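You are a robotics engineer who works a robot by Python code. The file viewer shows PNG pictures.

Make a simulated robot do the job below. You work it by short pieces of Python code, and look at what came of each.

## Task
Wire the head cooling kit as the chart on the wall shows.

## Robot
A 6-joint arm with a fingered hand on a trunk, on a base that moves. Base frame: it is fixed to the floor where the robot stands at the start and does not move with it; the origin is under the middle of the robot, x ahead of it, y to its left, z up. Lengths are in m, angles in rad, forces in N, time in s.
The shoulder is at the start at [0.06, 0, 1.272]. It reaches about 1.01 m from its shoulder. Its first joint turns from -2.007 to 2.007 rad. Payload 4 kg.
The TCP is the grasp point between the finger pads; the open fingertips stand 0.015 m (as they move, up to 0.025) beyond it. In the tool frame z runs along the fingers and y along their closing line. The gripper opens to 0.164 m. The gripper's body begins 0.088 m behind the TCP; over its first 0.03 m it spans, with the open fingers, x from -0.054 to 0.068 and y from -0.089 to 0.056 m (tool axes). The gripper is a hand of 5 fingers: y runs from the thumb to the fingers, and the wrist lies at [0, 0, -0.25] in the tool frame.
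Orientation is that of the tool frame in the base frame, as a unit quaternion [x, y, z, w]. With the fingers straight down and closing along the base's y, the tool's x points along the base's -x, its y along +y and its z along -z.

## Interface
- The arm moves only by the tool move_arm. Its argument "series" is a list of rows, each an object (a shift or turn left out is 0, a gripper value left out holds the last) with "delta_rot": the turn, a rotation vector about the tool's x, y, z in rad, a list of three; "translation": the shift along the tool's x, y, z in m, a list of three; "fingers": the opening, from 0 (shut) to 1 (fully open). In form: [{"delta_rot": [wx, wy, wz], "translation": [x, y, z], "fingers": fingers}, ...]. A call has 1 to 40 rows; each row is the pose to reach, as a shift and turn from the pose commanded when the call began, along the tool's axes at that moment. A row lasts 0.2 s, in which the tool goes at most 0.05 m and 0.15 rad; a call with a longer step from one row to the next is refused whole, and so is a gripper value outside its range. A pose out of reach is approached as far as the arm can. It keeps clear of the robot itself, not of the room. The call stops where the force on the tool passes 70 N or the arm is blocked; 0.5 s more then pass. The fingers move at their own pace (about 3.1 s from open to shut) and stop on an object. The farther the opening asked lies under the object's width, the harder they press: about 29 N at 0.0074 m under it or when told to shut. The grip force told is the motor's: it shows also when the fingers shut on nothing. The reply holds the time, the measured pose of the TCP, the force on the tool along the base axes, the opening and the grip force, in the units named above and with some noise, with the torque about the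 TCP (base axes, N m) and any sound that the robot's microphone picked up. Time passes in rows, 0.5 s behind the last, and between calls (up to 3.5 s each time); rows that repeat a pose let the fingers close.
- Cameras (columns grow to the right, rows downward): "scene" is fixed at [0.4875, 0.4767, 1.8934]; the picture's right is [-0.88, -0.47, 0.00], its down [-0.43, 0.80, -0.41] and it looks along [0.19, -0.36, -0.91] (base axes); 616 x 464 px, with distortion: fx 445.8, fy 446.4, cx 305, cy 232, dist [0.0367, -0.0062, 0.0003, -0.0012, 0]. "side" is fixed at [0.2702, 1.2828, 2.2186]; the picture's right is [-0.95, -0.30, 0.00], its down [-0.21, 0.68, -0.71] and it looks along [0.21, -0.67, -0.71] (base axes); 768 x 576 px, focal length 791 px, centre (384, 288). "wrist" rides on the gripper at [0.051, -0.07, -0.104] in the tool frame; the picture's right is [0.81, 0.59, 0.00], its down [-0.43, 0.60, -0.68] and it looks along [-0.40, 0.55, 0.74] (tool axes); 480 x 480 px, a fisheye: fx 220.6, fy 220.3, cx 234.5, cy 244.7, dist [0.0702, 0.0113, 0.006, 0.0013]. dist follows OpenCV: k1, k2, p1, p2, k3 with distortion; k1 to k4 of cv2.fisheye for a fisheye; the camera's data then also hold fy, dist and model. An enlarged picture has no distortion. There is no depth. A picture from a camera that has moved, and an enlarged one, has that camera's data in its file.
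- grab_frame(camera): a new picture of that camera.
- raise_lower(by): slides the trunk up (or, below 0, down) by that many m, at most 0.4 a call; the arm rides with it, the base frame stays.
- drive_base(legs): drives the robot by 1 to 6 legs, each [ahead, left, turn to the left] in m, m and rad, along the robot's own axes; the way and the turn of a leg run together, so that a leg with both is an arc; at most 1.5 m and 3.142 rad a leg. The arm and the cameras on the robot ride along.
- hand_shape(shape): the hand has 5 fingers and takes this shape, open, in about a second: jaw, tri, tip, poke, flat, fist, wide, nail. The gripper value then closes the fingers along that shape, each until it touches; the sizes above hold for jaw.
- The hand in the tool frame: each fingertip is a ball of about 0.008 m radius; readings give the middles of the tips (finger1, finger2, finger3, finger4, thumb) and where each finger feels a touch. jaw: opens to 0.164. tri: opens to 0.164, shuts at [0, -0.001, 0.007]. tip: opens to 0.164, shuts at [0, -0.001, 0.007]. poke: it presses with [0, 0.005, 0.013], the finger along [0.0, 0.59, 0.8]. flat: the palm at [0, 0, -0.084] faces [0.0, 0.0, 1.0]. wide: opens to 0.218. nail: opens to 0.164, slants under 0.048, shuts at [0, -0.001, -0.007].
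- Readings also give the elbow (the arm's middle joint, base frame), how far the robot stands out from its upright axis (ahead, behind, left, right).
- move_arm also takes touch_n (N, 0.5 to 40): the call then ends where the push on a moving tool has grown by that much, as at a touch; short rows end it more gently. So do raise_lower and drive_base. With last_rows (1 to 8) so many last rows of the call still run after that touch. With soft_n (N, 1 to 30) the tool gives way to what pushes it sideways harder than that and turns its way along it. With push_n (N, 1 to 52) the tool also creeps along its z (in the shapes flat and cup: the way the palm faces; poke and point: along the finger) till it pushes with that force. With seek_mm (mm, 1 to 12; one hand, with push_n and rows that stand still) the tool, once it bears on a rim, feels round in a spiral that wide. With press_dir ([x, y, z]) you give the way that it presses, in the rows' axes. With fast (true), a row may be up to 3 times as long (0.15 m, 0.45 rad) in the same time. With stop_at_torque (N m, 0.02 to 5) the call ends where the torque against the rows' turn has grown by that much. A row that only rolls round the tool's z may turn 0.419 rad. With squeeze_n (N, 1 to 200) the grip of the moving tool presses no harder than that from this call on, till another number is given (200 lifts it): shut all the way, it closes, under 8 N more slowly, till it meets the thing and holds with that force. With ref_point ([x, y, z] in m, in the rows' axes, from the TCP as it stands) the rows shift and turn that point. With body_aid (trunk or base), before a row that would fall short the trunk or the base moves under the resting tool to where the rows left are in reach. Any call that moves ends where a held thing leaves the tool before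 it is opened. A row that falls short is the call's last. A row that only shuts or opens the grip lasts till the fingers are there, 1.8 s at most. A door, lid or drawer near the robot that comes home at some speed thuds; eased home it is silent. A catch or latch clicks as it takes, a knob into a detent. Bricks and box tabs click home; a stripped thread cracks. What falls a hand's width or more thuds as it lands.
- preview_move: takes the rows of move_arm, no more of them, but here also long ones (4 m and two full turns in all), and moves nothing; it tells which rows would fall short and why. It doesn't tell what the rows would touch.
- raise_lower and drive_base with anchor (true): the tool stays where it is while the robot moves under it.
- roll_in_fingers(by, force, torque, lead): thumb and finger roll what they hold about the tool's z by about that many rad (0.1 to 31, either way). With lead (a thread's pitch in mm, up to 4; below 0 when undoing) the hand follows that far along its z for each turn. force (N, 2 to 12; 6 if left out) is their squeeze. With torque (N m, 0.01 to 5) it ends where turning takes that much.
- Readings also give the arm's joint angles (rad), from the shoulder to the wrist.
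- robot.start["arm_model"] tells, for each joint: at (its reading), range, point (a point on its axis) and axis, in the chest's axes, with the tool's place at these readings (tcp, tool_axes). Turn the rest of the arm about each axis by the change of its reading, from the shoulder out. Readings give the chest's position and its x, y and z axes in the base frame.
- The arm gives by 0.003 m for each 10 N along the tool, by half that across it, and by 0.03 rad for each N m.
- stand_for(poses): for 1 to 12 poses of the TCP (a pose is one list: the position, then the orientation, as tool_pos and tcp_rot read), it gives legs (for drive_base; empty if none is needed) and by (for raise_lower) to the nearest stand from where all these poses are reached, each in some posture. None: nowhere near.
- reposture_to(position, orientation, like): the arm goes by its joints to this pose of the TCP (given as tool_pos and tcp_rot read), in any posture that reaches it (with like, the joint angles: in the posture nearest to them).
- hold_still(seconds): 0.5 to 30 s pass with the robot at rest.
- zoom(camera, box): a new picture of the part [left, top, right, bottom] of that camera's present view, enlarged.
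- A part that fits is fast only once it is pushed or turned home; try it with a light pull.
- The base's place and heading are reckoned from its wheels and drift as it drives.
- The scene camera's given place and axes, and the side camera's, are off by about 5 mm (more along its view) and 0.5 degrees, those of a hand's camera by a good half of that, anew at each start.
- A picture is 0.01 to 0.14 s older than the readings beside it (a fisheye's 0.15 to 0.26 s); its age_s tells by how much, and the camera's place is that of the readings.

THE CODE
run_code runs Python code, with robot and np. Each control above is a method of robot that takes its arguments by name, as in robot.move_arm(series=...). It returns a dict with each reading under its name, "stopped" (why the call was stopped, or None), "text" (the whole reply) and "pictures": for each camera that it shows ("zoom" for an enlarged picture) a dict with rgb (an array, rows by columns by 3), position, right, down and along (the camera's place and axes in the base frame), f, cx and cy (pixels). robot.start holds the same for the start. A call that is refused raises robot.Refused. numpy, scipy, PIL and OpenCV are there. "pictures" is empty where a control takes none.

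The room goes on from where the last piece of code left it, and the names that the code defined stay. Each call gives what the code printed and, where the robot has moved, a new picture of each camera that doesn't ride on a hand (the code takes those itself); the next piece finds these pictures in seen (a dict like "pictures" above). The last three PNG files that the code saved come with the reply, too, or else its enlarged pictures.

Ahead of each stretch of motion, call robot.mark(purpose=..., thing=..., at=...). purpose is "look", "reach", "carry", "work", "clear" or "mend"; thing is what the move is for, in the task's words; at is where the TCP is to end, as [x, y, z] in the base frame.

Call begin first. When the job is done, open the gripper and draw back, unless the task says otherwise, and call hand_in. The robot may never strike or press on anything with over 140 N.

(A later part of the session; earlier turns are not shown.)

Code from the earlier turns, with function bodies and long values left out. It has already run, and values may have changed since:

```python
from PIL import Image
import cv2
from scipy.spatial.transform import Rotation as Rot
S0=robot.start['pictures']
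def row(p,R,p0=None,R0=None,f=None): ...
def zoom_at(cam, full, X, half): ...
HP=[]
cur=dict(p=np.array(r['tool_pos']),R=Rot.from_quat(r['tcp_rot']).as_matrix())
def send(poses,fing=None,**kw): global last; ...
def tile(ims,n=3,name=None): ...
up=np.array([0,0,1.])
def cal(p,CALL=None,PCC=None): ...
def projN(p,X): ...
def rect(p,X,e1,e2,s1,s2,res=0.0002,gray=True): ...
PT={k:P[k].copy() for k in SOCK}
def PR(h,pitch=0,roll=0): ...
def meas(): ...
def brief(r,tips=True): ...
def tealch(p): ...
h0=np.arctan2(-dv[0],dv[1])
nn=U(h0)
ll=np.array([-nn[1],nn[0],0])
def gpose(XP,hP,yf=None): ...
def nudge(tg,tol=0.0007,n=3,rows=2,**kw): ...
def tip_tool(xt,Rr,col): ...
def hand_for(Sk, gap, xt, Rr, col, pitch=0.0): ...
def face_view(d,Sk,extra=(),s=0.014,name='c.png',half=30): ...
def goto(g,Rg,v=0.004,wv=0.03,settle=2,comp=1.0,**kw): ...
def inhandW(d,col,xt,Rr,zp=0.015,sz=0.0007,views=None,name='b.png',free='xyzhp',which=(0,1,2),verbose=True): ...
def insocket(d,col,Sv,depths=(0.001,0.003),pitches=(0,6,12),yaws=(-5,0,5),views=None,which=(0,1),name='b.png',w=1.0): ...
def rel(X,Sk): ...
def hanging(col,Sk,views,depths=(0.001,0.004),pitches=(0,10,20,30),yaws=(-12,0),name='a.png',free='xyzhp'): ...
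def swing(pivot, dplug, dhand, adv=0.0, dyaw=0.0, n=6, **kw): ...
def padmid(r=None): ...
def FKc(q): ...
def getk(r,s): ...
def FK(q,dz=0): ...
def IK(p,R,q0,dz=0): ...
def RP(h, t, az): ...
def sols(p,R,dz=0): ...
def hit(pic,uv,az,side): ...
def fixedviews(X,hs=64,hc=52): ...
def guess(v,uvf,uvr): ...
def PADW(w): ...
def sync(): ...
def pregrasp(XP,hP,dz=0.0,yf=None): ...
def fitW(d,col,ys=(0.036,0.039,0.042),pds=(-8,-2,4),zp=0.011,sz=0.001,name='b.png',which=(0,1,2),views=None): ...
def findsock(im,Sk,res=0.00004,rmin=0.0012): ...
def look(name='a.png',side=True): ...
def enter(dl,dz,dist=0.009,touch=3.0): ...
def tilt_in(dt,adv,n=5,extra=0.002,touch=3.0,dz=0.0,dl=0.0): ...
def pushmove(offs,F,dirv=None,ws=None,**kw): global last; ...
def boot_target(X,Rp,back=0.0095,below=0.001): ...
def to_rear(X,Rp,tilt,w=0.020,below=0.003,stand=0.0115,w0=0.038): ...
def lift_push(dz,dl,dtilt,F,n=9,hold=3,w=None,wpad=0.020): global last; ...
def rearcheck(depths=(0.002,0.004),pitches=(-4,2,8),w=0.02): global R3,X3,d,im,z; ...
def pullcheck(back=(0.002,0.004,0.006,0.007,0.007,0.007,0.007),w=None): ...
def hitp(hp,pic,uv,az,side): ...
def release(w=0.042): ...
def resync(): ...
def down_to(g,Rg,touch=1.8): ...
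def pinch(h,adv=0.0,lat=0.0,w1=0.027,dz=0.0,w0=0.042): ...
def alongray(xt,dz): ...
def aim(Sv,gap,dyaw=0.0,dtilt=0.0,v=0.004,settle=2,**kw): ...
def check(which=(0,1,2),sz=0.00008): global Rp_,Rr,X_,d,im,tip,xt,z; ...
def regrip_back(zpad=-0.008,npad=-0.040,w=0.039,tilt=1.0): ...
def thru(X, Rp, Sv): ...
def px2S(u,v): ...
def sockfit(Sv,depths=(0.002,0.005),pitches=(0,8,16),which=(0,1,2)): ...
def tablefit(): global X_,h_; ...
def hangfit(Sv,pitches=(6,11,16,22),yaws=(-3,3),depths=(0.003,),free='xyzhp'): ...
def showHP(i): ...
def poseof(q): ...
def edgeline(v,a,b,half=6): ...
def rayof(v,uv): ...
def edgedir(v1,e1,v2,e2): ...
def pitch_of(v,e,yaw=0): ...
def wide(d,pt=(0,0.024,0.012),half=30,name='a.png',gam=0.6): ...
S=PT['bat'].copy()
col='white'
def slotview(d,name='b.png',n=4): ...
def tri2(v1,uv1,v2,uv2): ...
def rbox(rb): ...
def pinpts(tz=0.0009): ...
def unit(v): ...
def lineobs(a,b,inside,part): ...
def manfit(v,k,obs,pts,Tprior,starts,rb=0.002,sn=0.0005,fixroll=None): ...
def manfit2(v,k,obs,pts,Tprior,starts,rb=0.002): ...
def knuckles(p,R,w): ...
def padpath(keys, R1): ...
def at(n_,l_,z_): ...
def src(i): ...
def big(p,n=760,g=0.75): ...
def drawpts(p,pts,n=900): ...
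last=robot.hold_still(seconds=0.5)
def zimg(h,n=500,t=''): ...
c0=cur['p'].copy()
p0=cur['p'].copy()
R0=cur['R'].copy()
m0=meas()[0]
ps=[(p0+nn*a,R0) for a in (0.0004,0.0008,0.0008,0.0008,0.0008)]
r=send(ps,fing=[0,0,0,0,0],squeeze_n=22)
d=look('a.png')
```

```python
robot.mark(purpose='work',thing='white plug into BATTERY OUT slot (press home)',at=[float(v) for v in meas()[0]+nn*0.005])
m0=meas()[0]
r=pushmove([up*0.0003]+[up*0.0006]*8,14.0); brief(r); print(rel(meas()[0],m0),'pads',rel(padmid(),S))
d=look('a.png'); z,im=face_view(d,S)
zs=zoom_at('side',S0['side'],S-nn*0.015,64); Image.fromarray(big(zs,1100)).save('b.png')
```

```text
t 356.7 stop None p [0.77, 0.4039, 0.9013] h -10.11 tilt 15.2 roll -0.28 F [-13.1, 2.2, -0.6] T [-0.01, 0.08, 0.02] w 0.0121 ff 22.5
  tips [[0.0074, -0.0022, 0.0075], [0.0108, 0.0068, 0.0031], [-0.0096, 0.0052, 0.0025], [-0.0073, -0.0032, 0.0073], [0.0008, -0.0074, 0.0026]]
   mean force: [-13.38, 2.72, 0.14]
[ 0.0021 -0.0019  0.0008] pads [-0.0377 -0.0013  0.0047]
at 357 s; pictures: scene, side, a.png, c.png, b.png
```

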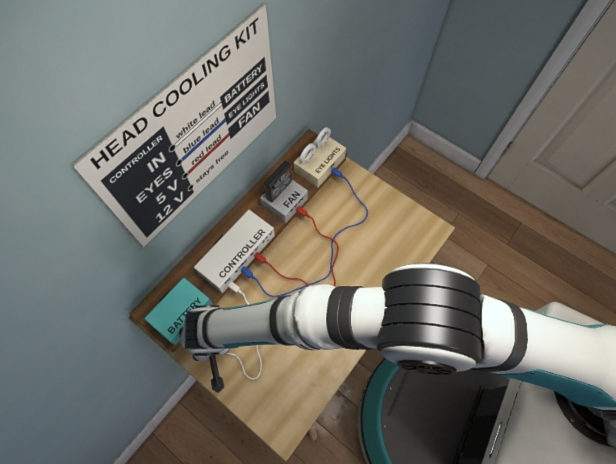

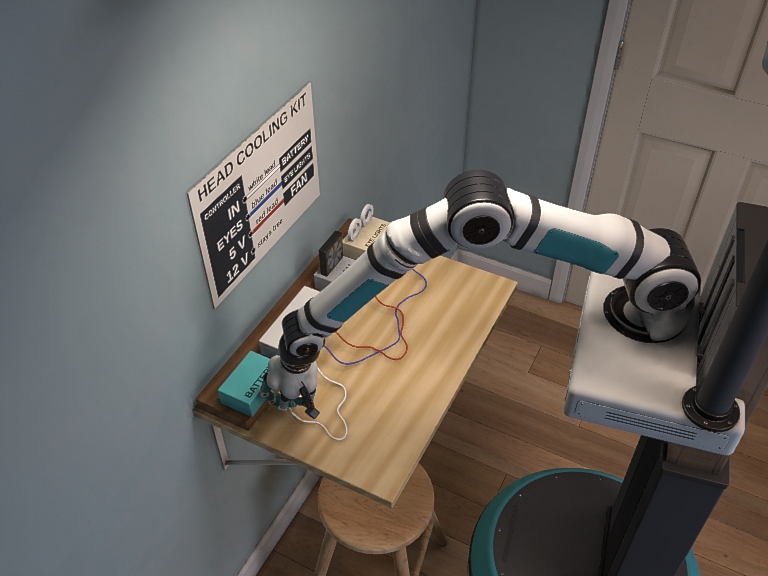

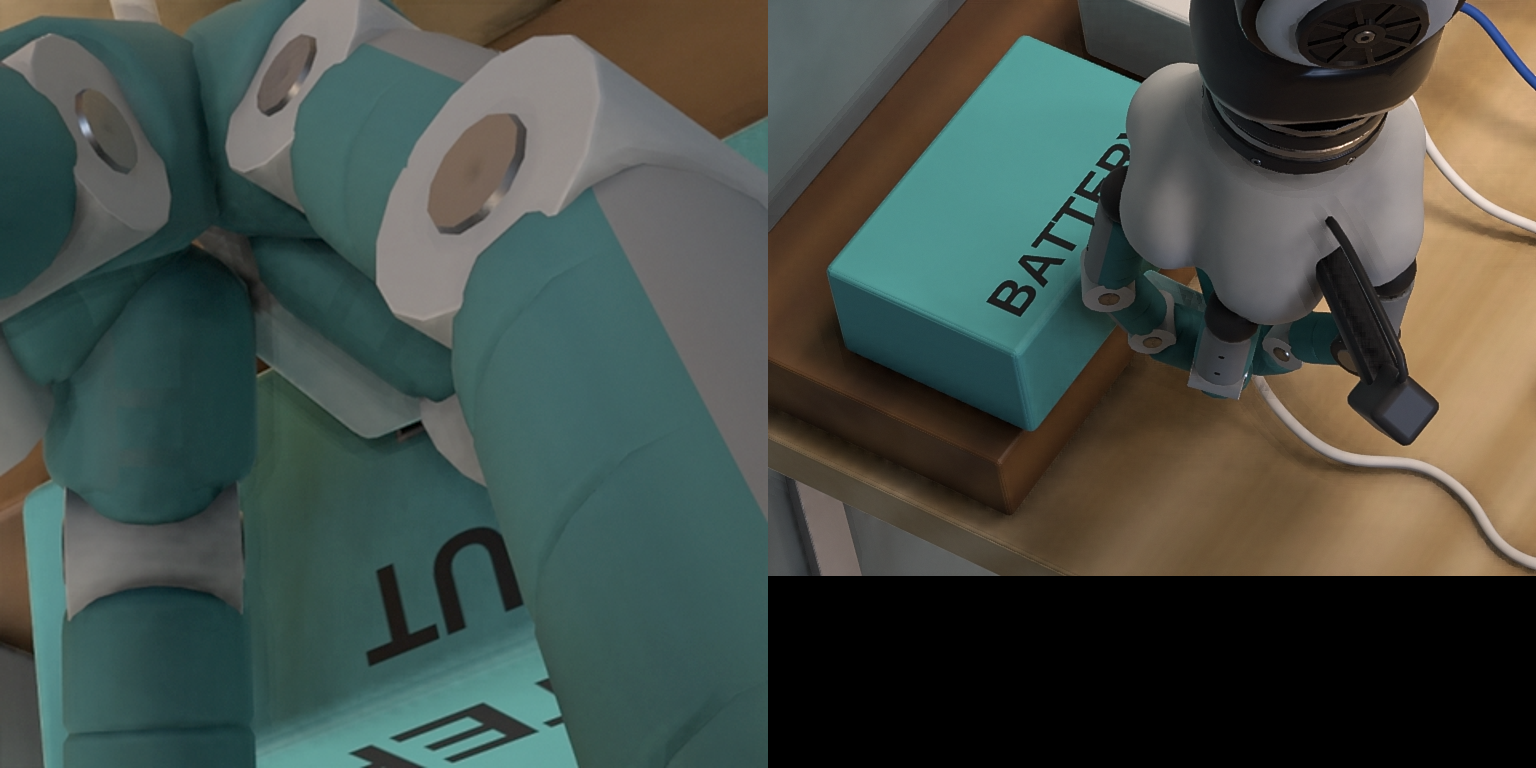

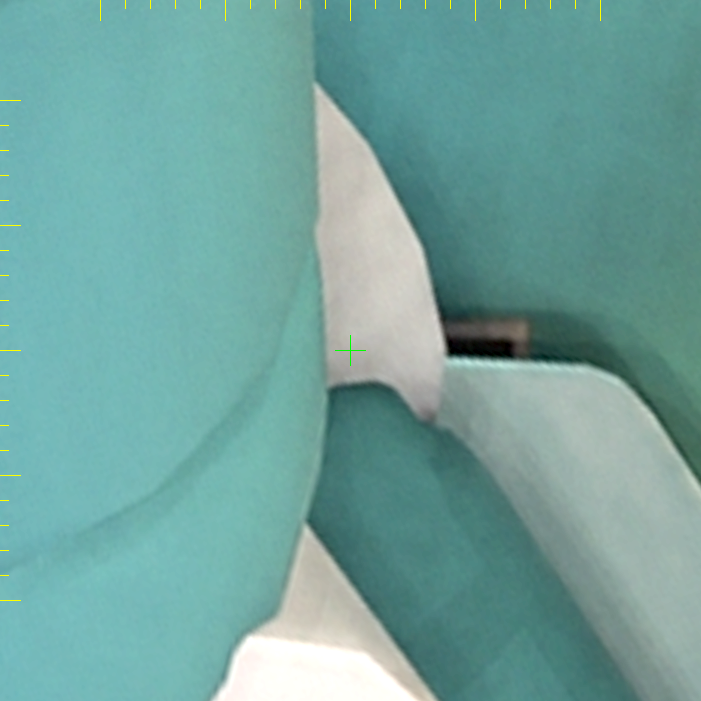

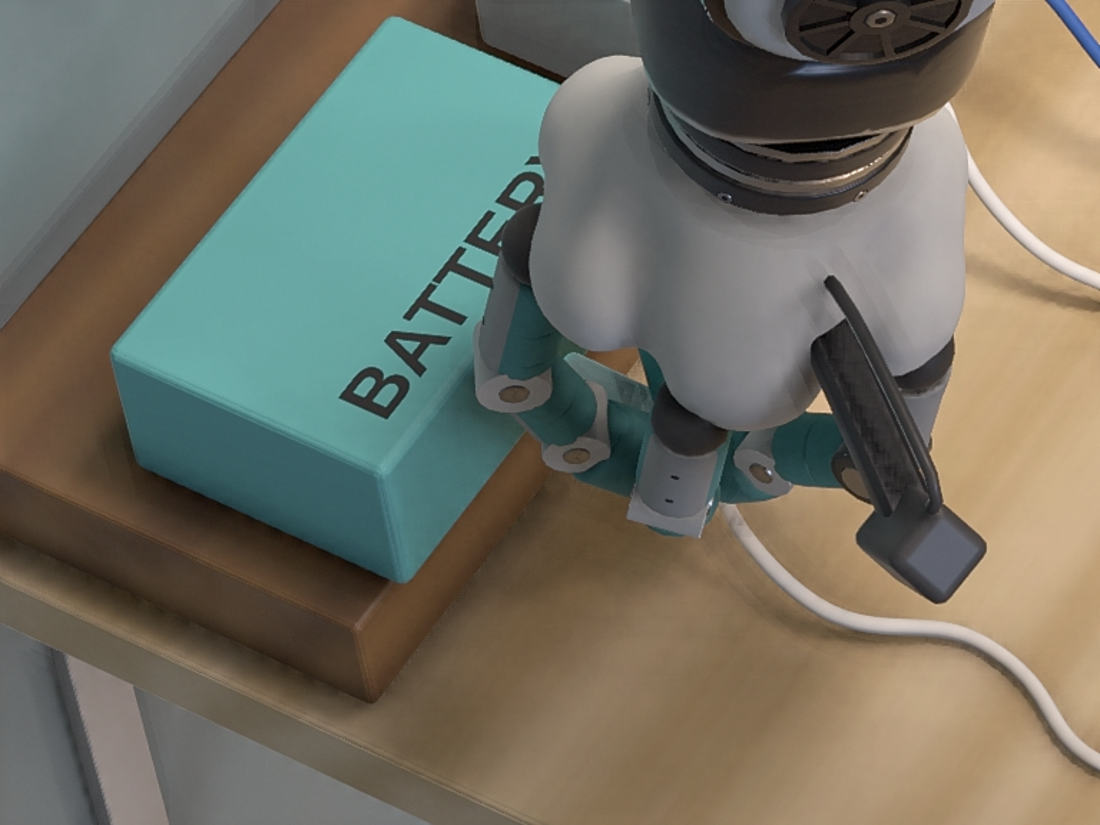

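```python
def fv(i,Sk,s=0.009,res=0.00004):
    im,ok=rect(cal(HP[i]['zt']),Sk,-ll,-up,s*1.35,s*0.75,res,gray=False); im=np.clip(255*(im/max(1,np.percentile(im,99)))**0.65,0,255).astype(np.uint8)
    im=np.ascontiguousarray(im); cv2.putText(im,str(i),(5,20),0,0.7,(255,0,0),2)
    for k in range(0,im.shape[1],25): cv2.line(im,(k,0),(k,6 if k%100 else 14),(255,255,0),1)
    for k in range(0,im.shape[0],25): cv2.line(im,(0,k),(6 if k%100 else 14,k),(255,255,0),1)
    return im
A=[fv(i,PT['IN']) for i in (102,103,104,105,106,107)]; B=[fv(i,S) for i in (146,147,148,149,150,151)]
Image.fromarray(np.vstack([np.hstack(A[k:k+2]) for k in (0,2,4)])).save('a.png')
Image.fromarray(np.vstack([np.hstack(B[k:k+2]) for k in (0,2,4)])).save('b.png')
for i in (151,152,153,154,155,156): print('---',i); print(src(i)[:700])
```

```text
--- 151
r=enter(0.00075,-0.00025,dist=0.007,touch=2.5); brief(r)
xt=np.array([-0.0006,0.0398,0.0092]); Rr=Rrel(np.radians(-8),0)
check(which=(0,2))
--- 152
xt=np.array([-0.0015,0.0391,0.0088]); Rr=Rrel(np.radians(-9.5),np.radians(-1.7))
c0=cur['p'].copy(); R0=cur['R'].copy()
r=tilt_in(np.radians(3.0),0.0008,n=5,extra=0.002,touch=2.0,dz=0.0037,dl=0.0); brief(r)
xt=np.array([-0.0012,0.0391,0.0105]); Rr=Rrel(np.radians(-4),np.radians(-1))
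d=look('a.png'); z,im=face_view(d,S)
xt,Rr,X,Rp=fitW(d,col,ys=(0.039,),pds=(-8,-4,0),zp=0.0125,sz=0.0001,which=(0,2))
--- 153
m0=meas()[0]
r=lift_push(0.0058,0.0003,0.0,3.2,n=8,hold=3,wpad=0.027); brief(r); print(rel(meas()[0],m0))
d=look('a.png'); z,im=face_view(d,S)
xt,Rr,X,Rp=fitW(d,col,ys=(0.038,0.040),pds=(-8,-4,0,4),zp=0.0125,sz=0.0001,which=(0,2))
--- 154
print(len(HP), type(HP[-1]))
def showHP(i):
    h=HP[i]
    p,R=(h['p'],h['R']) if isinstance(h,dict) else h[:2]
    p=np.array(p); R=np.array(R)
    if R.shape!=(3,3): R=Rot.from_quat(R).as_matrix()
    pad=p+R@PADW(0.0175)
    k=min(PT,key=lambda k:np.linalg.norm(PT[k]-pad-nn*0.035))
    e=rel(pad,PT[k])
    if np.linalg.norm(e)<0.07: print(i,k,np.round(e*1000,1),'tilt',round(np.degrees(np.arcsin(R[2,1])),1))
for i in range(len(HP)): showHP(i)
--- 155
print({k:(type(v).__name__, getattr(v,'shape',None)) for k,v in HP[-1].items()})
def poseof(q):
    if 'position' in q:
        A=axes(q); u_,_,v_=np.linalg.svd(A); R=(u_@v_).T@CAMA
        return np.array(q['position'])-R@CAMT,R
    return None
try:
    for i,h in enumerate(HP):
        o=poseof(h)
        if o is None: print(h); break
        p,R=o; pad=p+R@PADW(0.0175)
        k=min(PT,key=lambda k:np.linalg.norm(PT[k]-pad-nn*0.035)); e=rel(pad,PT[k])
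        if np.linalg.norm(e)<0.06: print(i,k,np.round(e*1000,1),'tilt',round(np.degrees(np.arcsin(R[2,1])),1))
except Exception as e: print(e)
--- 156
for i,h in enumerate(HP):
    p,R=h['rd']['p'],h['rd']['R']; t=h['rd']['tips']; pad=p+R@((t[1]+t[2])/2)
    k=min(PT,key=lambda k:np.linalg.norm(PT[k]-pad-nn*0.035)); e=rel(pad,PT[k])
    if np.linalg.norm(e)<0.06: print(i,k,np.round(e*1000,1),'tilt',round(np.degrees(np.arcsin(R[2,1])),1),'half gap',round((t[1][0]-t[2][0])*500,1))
at 357 s; pictures: a.png, b.png
```

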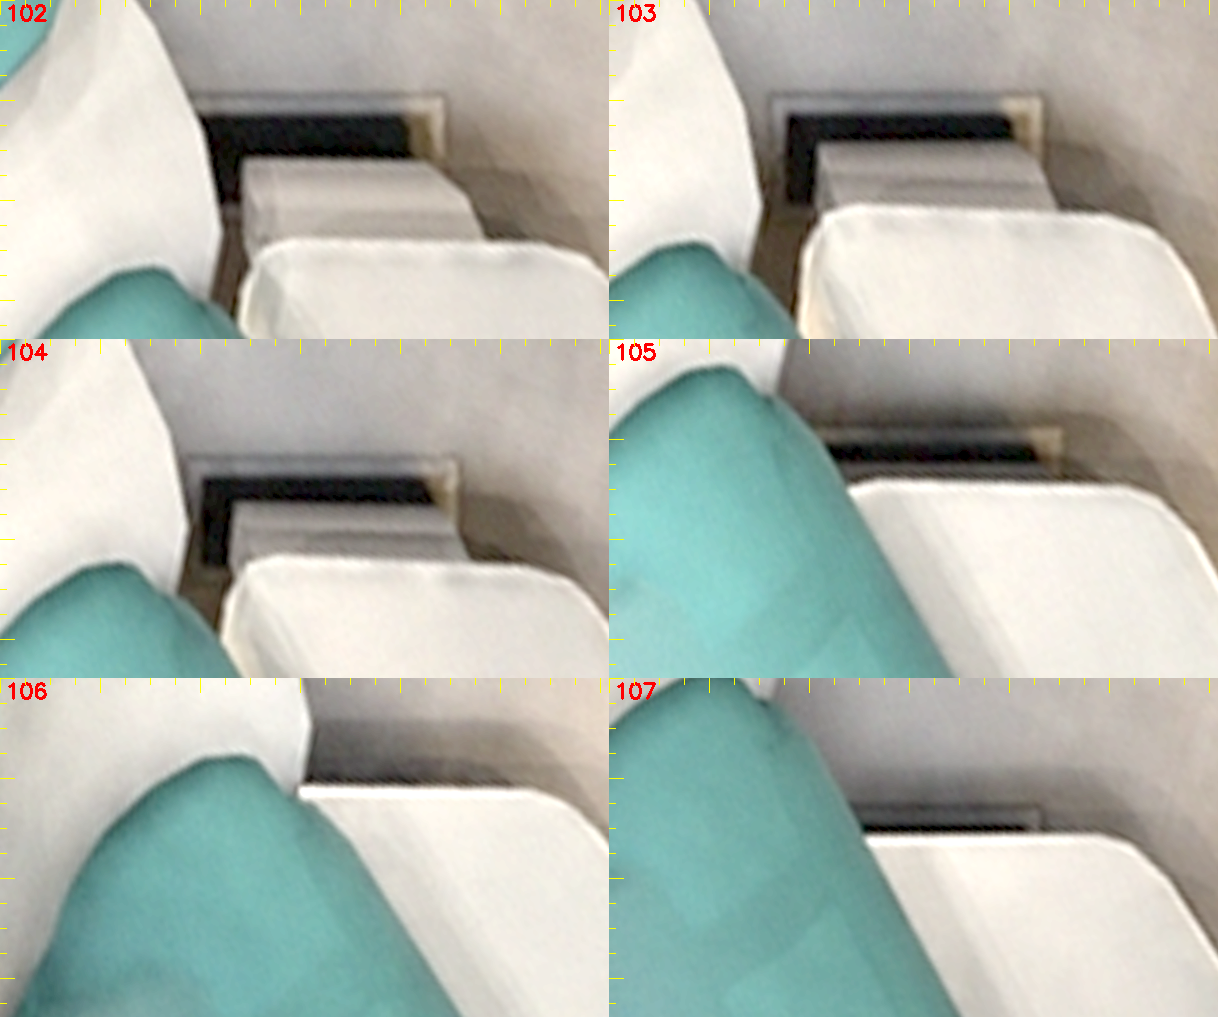

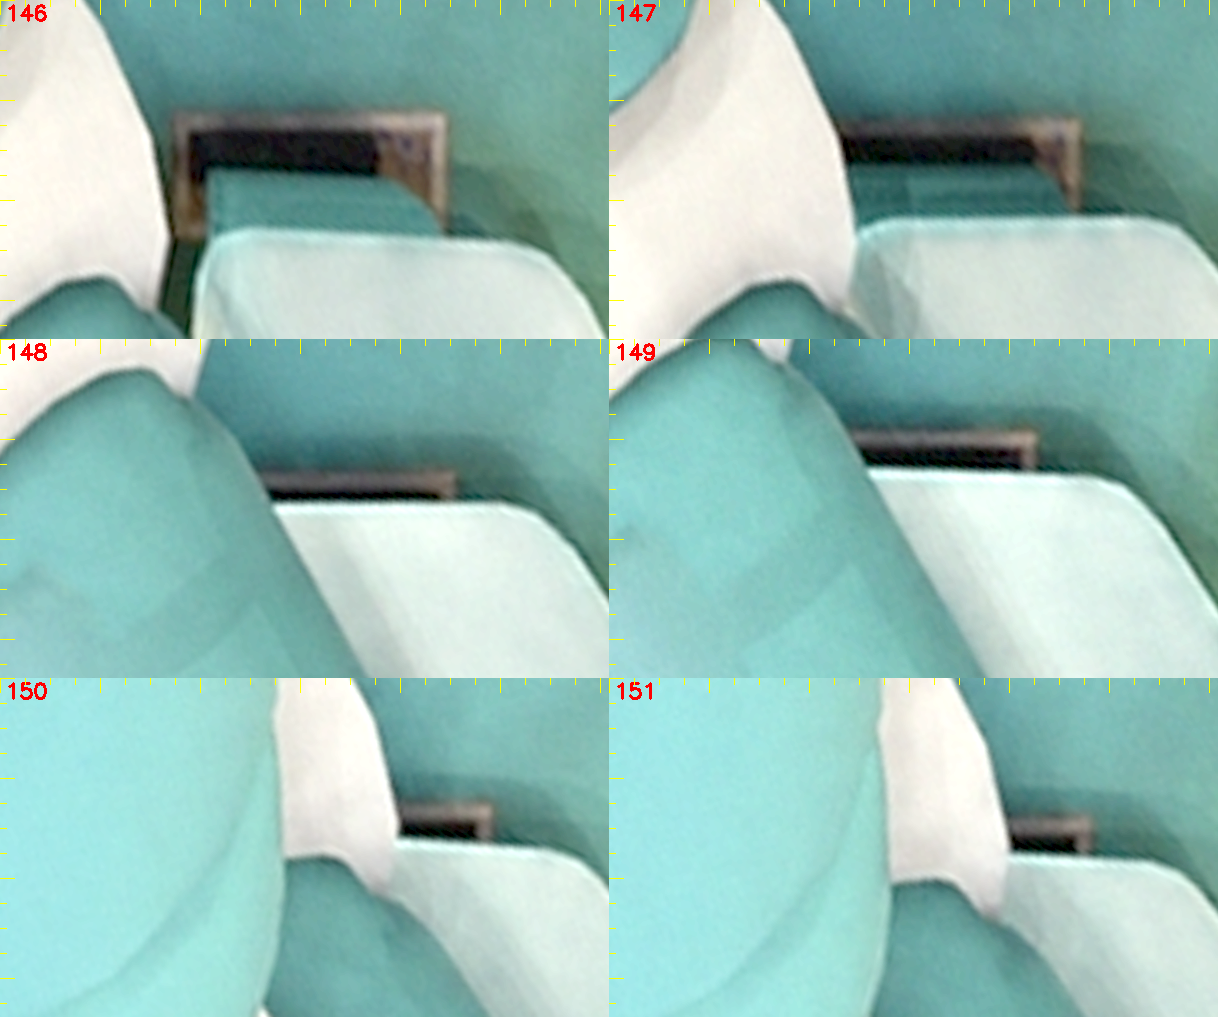

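```python
robot.mark(purpose='work',thing='white plug into BATTERY OUT slot (lift the pin off the rim)',at=[float(v) for v in meas()[0]+up*0.0012-nn*0.001])
m0=meas()[0]
r=pushmove([up*z_ for z_ in (0,0.0003,0.0008,0.0012,0.0012,0.0012)],2.0); brief(r); print(rel(meas()[0],m0),'pads',rel(padmid(),S))
d=look('a.png')
Image.fromarray(np.hstack([fv(151,S),fv(len(HP)-1,S)])).save('b.png')
```

```text
t 358.1 stop None p [0.7673, 0.4069, 0.9023] h -10.15 tilt 15.58 roll -0.0 F [-3.2, 0.7, -0.1] T [-0.01, 0.0, 0.05] w 0.0121 ff 21.9
  tips [[0.0074, -0.0022, 0.0075], [0.01, 0.0086, 0.003], [-0.0101, 0.0067, 0.0022], [-0.0075, -0.0027, 0.0061], [-0.0008, -0.0071, 0.0019]]
   mean force: [-2.71, 1.2, -0.11]
[-0.0032  0.0025  0.001 ] pads [-0.0393  0.0006  0.0064]
at 358 s; pictures: scene, side, a.png, b.png
```

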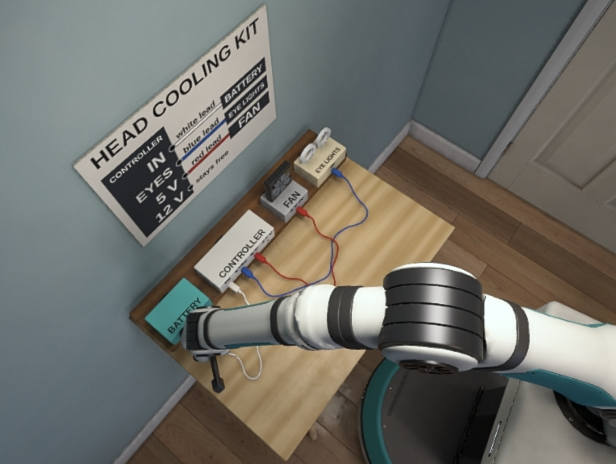

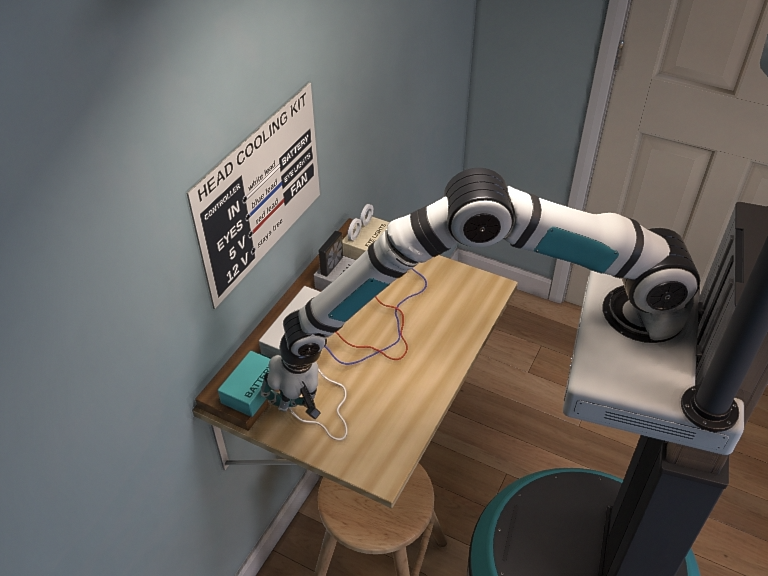

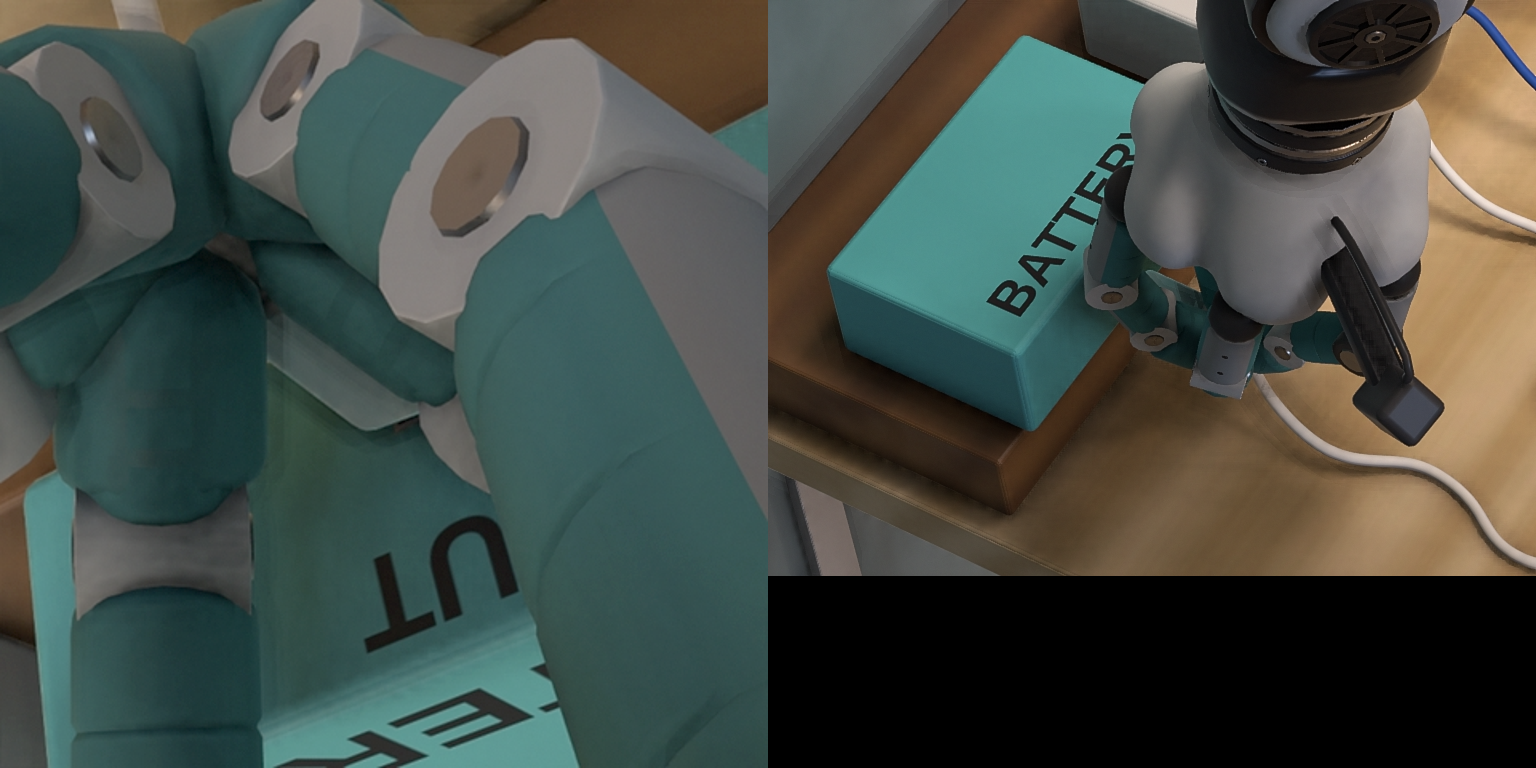

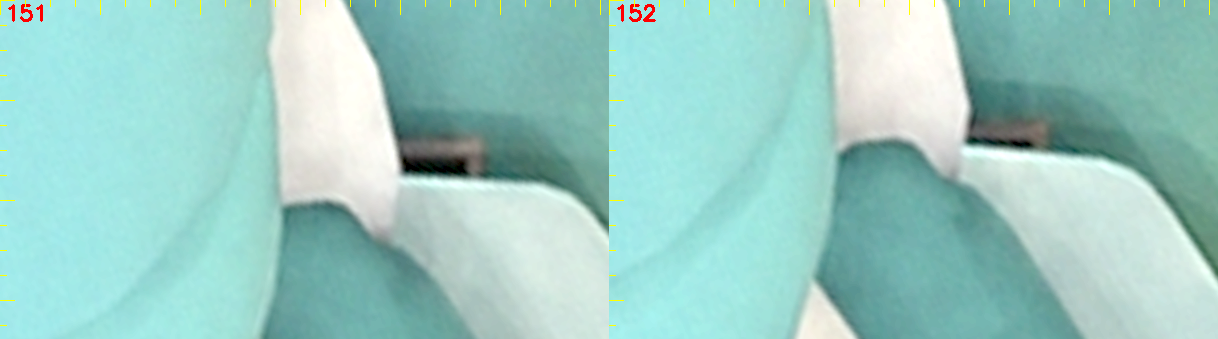

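```python
Pm=S-nn*0.016+up*0.005
def avgzoom(cam,full,X,half,n=6):
    zs_=[zoom_at(cam,full,X,half) for i in range(n)]; z=dict(zs_[0]); z['rgb']=np.mean([q['rgb'] for q in zs_],0).astype(np.uint8); return z
zwA=avgzoom('wrist',d['w'],Pm,40); zwA['pose']=d['w']['pose']
zsA=avgzoom('side',S0['side'],Pm,64)
def crop(p,X,hpx,k,name,g=0.6):
    u=projN(cal(p),X); x0,y0=int(u[0]-hpx),int(u[1]-hpx); A=p['rgb'][y0:y0+2*hpx,x0:x0+2*hpx].astype(np.float32)
    lo,hi=np.percentile(A,[0.5,99.7]); A=255*np.clip((A-lo)/(hi-lo),0,1)**g
    A=np.ascontiguousarray(cv2.resize(A.astype(np.uint8),None,fx=k,fy=k,interpolation=cv2.INTER_CUBIC)); Image.fromarray(A).save(name); return x0,y0,k
cw=crop(zwA,Pm,90,6,'a.png',0.75); cs=crop(zsA,Pm,60,9,'b.png',0.8); print(cw,cs,zwA['rgb'].shape,zsA['rgb'].shape)
```

```text
(130, 143, 6) (353, 219, 9) (480, 480, 3) (576, 768, 3)
at 358 s; pictures: a.png, b.png
```

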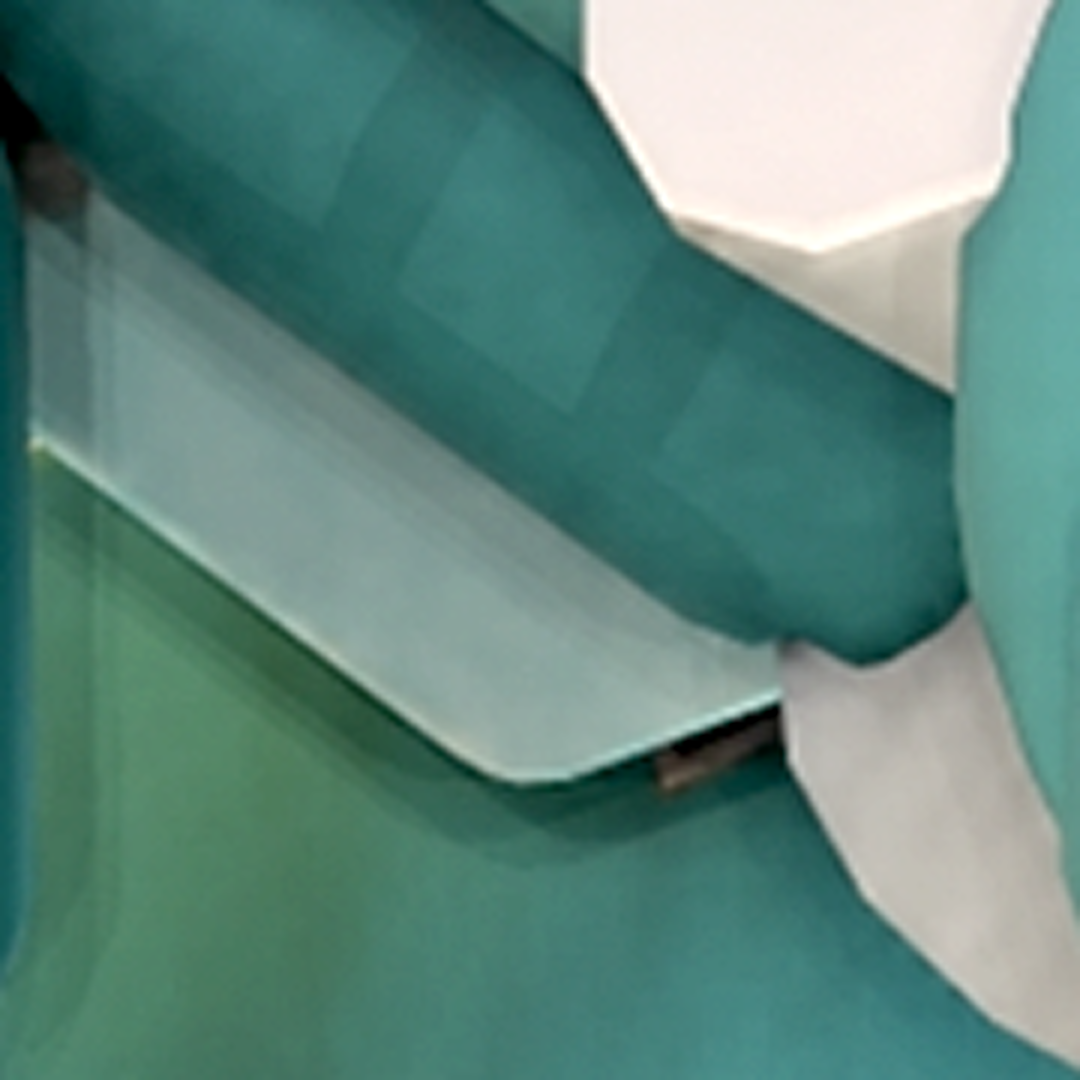

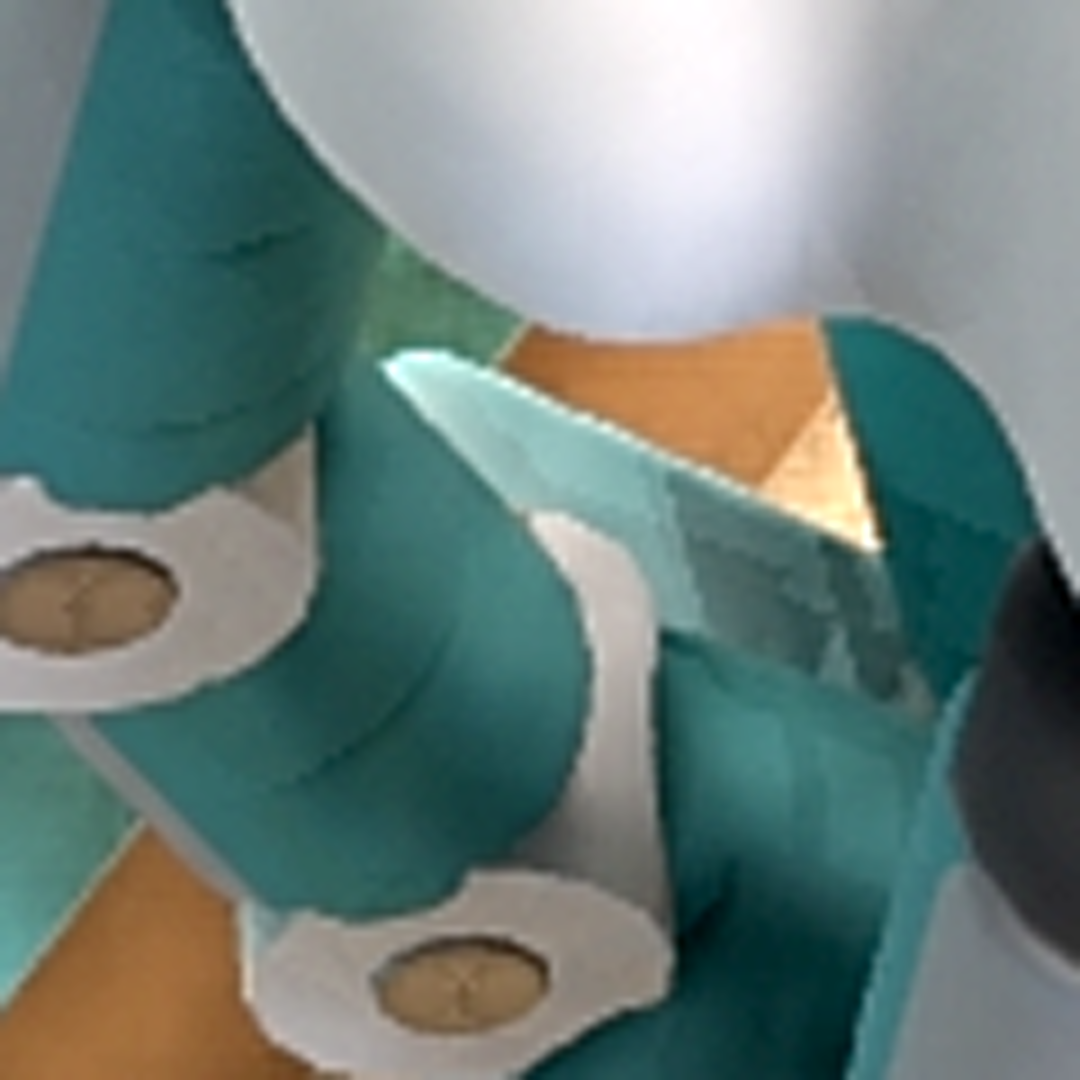

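```python
def pl(v,c,a,b):
    f=lambda q:((q[0]+.5)/c[2]-.5+c[0],(q[1]+.5)/c[2]-.5+c[1])
    n_=np.cross(rayof(v,f(a)),rayof(v,f(b))); return n_/np.linalg.norm(n_)
n1=pl(zwA,cw,(35,447),(470,768)); n2=pl(zwA,cw,(590,772),(775,700)); n3=pl(zsA,cs,(450,353),(875,550)); n4=pl(zwA,cw,(665,797),(778,745))
for nm,n_ in (('w long',n1),('w front',n2),('s long',n3),('slot top',n4)): print(nm,np.round([n_@nn,n_@ll,n_[2]],3))
from scipy.optimize import least_squares
for pt in (-8,-5,-2,0,2,5,8):
    f=lambda x:[PR(h0+x[0],np.radians(pt),x[1])[:,0]@n1,PR(h0+x[0],np.radians(pt),x[1])[:,1]@n2]
    x=least_squares(f,[0,0]).x; print('pitch',pt,'yaw,roll',np.round(np.degrees(x),1),'side residual deg',round(np.degrees(PR(h0+x[0],np.radians(pt),x[1])[:,0]@n3),2))
def zbig(i):
    A=HP[i]['zt']['rgb'][190:340,130:320].astype(np.float32); lo,hi=np.percentile(A,[0.5,99.7]); A=(255*np.clip((A-lo)/(hi-lo),0,1)**0.75).astype(np.uint8)
    A=np.ascontiguousarray(cv2.resize(A,None,fx=3,fy=3,interpolation=cv2.INTER_CUBIC)); cv2.putText(A,str(i),(5,20),0,0.7,(255,0,0),2); return A
Image.fromarray(np.vstack([np.hstack([zbig(i) for i in (106,108,109)]),np.hstack([zbig(i) for i in (150,151,152)])])).save('a.png')
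```

```text
w long [-0.014 -0.828  0.56 ]
w front [ 0.504 -0.069  0.861]
s long [ 0.022  0.863 -0.505]
slot top [ 0.517 -0.01   0.856]
pitch -8 yaw,roll [-6.5  0.7] side residual deg -0.25
pitch -5 yaw,roll [-4.4  1.9] side residual deg -0.01
pitch -2 yaw,roll [-2.4  3.1] side residual deg 0.22
pitch 0 yaw,roll [-1.  4.] side residual deg 0.38
pitch 2 yaw,roll [0.4 4.9] side residual deg 0.54
pitch 5 yaw,roll [2.4 6.3] side residual deg 0.77
pitch 8 yaw,roll [4.4 7.8] side residual deg 1.01
at 358 s; pictures: a.png
```

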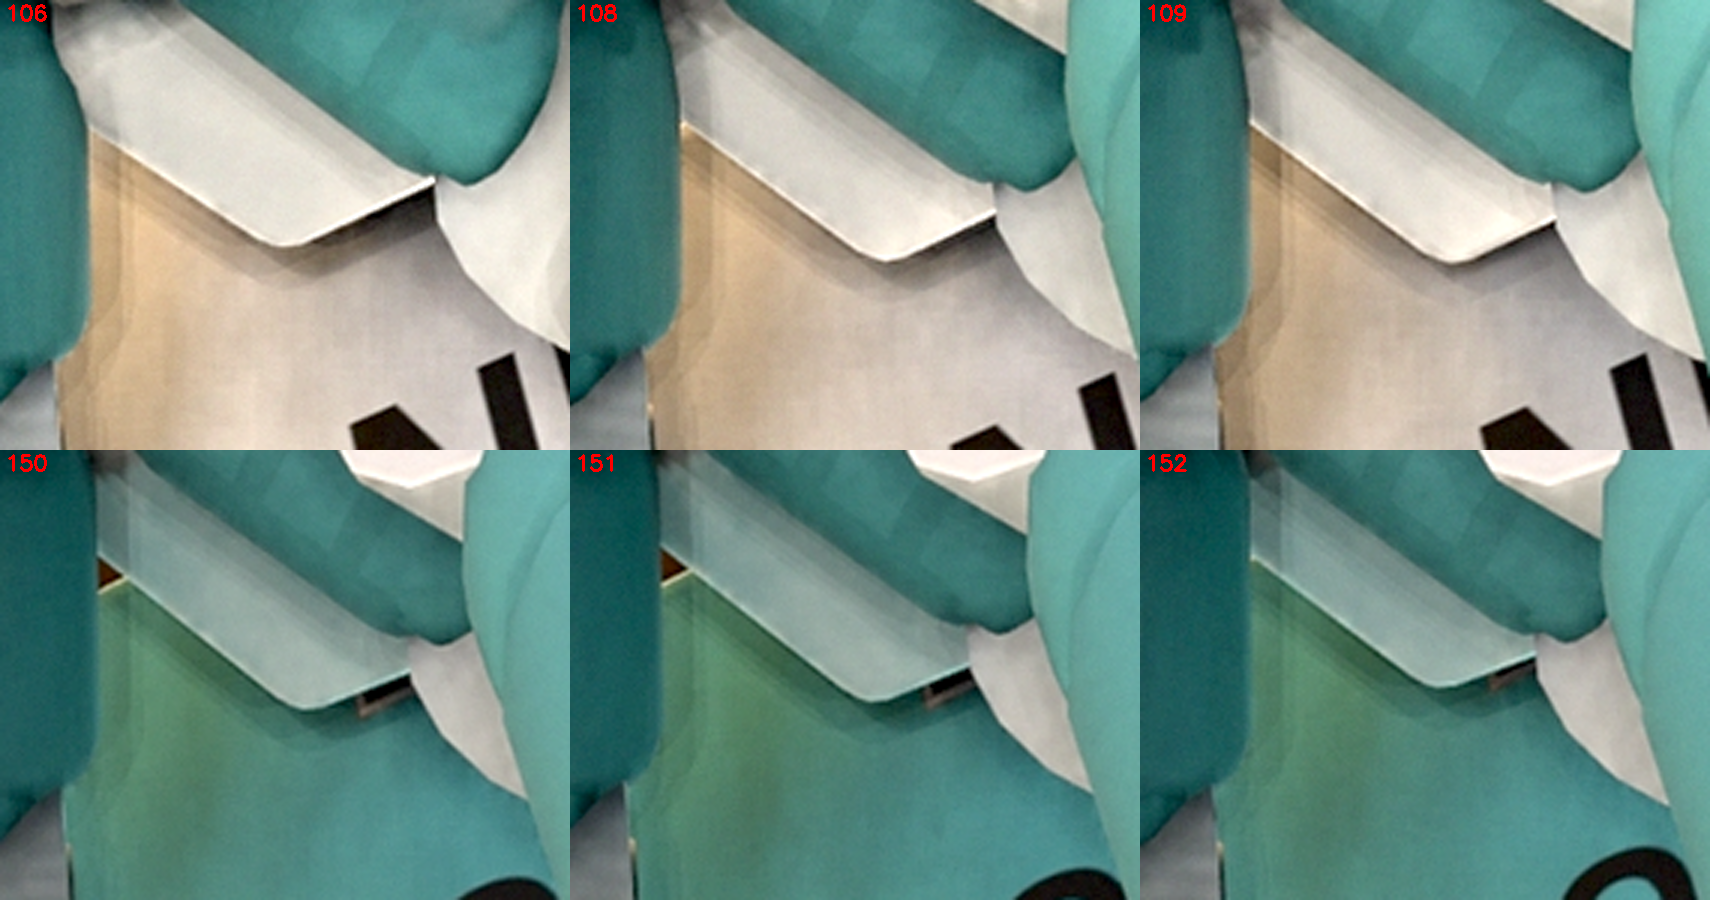

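```python
def turn_push(rv,piv,F,ss=(0.2,0.5,0.8,1,1,1),off=np.zeros(3)):
    global last
    p0=cur['p'].copy(); R0=cur['R'].copy(); m0=meas()[0]; lever=(m0+d['rd']['p'])/2-piv; rows=[]
    for s in ss:
        Q=Rot.from_rotvec(rv*s).as_matrix(); o=Q@lever-lever+off*s; rows.append(row(p0+o,Q@R0))
    r=robot.move_arm(series=rows,push_n=F,press_dir=[float(v) for v in R0.T@nn]); last=r
    cur['p']=p0+o+nn*((np.array(r['tool_pos'])-m0-o)@nn); cur['R']=Q@R0; print('planned shift',rel(o,0*o))
    return r
robot.mark(purpose='work',thing='white plug into BATTERY OUT slot (square it up)',at=[float(v) for v in meas()[0]-ll*0.001])
m0=meas()[0]
r=turn_push(nn*np.radians(-4)+up*np.radians(1.5),at(-0.002,0.0004,0.0013),4.0); brief(r); print(rel(meas()[0],m0),'pads',rel(padmid(),S))
d=look('a.png')
Image.fromarray(np.hstack([fv(152,S),fv(len(HP)-1,S)])).save('b.png')
```

```text
planned shift [ 0.     -0.0008  0.    ]
t 359.8 stop None p [0.7662, 0.4071, 0.9031] h -7.73 tilt 15.51 roll -3.8 F [-3.3, 2.0, 0.7] T [0.01, 0.01, 0.02] w 0.0121 ff 21.4
  tips [[0.0074, -0.0022, 0.0075], [0.009, 0.0084, 0.0031], [-0.0097, 0.0067, 0.0032], [-0.0075, -0.0027, 0.0061], [-0.0008, -0.0071, 0.0019]]
   mean force: [-3.84, 1.57, -0.01]
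[-0.0011  0.      0.0008] pads [-0.0404  0.0004  0.0066]
at 360 s; pictures: scene, side, a.png, b.png
```

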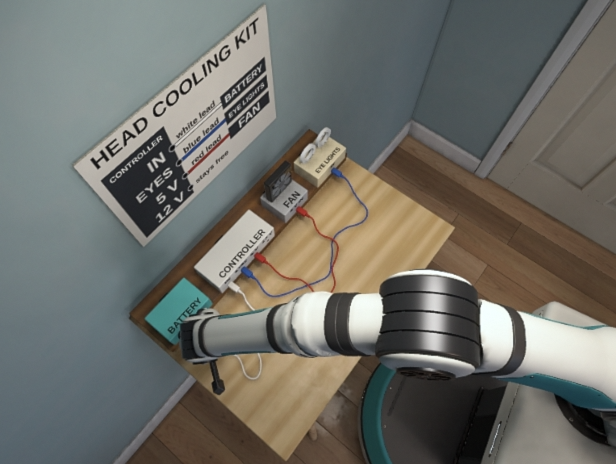

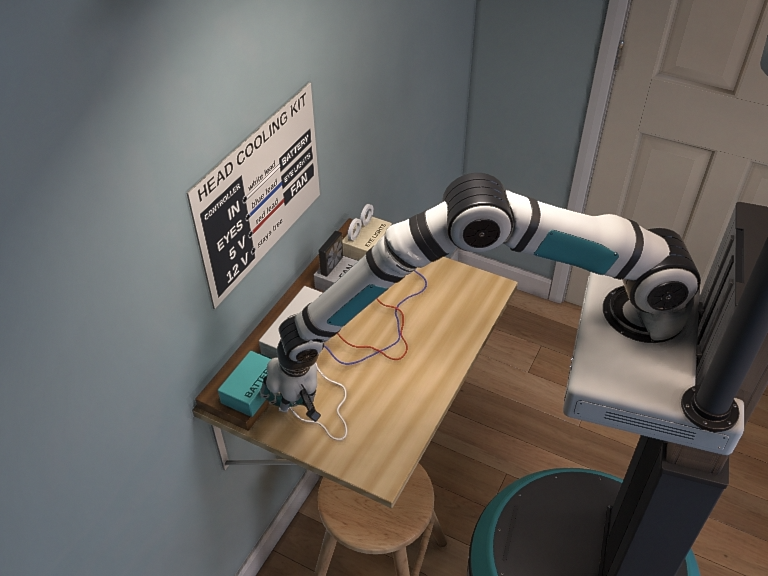

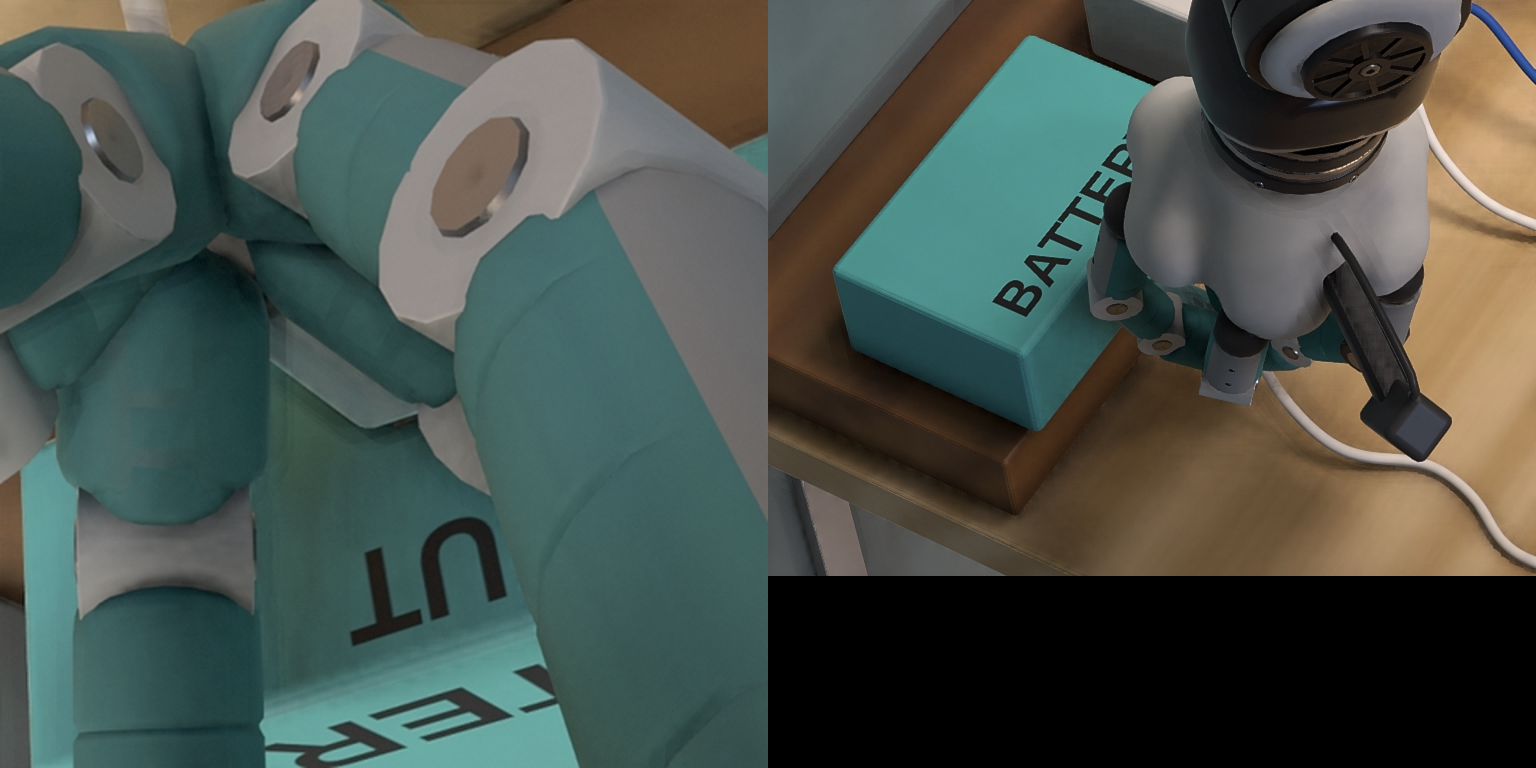

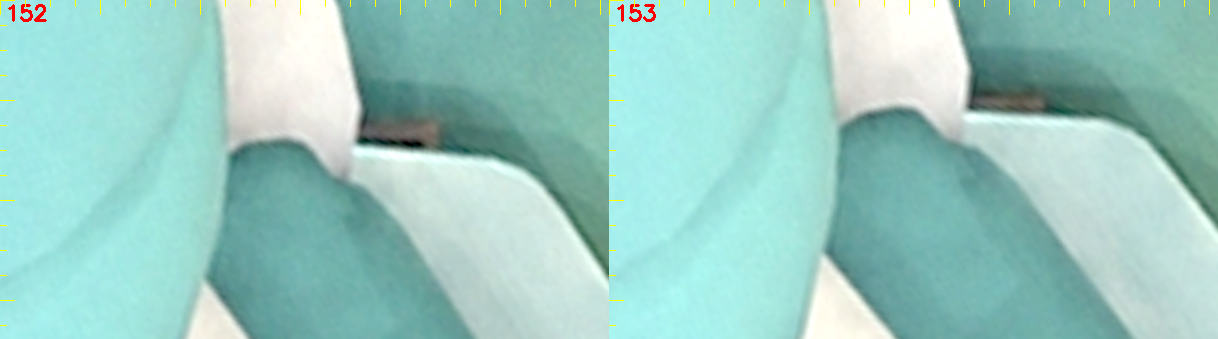

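```python
robot.mark(purpose='work',thing='white plug into BATTERY OUT slot (press home)',at=[float(v) for v in meas()[0]+nn*0.006])
m0=meas()[0]
r=pushmove([np.zeros(3)]*8,16.0); brief(r); print(rel(meas()[0],m0),'pads',rel(padmid(),S))
d=look('a.png')
Image.fromarray(np.hstack([fv(153,S),fv(len(HP)-1,S)])).save('b.png')
```

```text
t 361.8 stop None p [0.7682, 0.4051, 0.9008] h -7.57 tilt 15.11 roll -3.94 F [-16.4, 2.3, 0.8] T [-0.03, 0.06, -0.03] w 0.0114 ff 22.0
  tips [[0.0077, -0.0032, 0.0072], [0.0102, 0.0072, 0.003], [-0.0094, 0.0068, 0.002], [-0.0074, -0.0047, 0.0075], [-0.0008, -0.0075, 0.0031]]
   mean force: [-12.99, 3.11, 0.66]
   touch: [-, -, [-0.0097, 0.0045, 0.0067], -, -]
[ 0.0023 -0.0016 -0.0023] pads [-0.0388 -0.0004  0.0047]
at 362 s; pictures: scene, side, a.png, b.png
```

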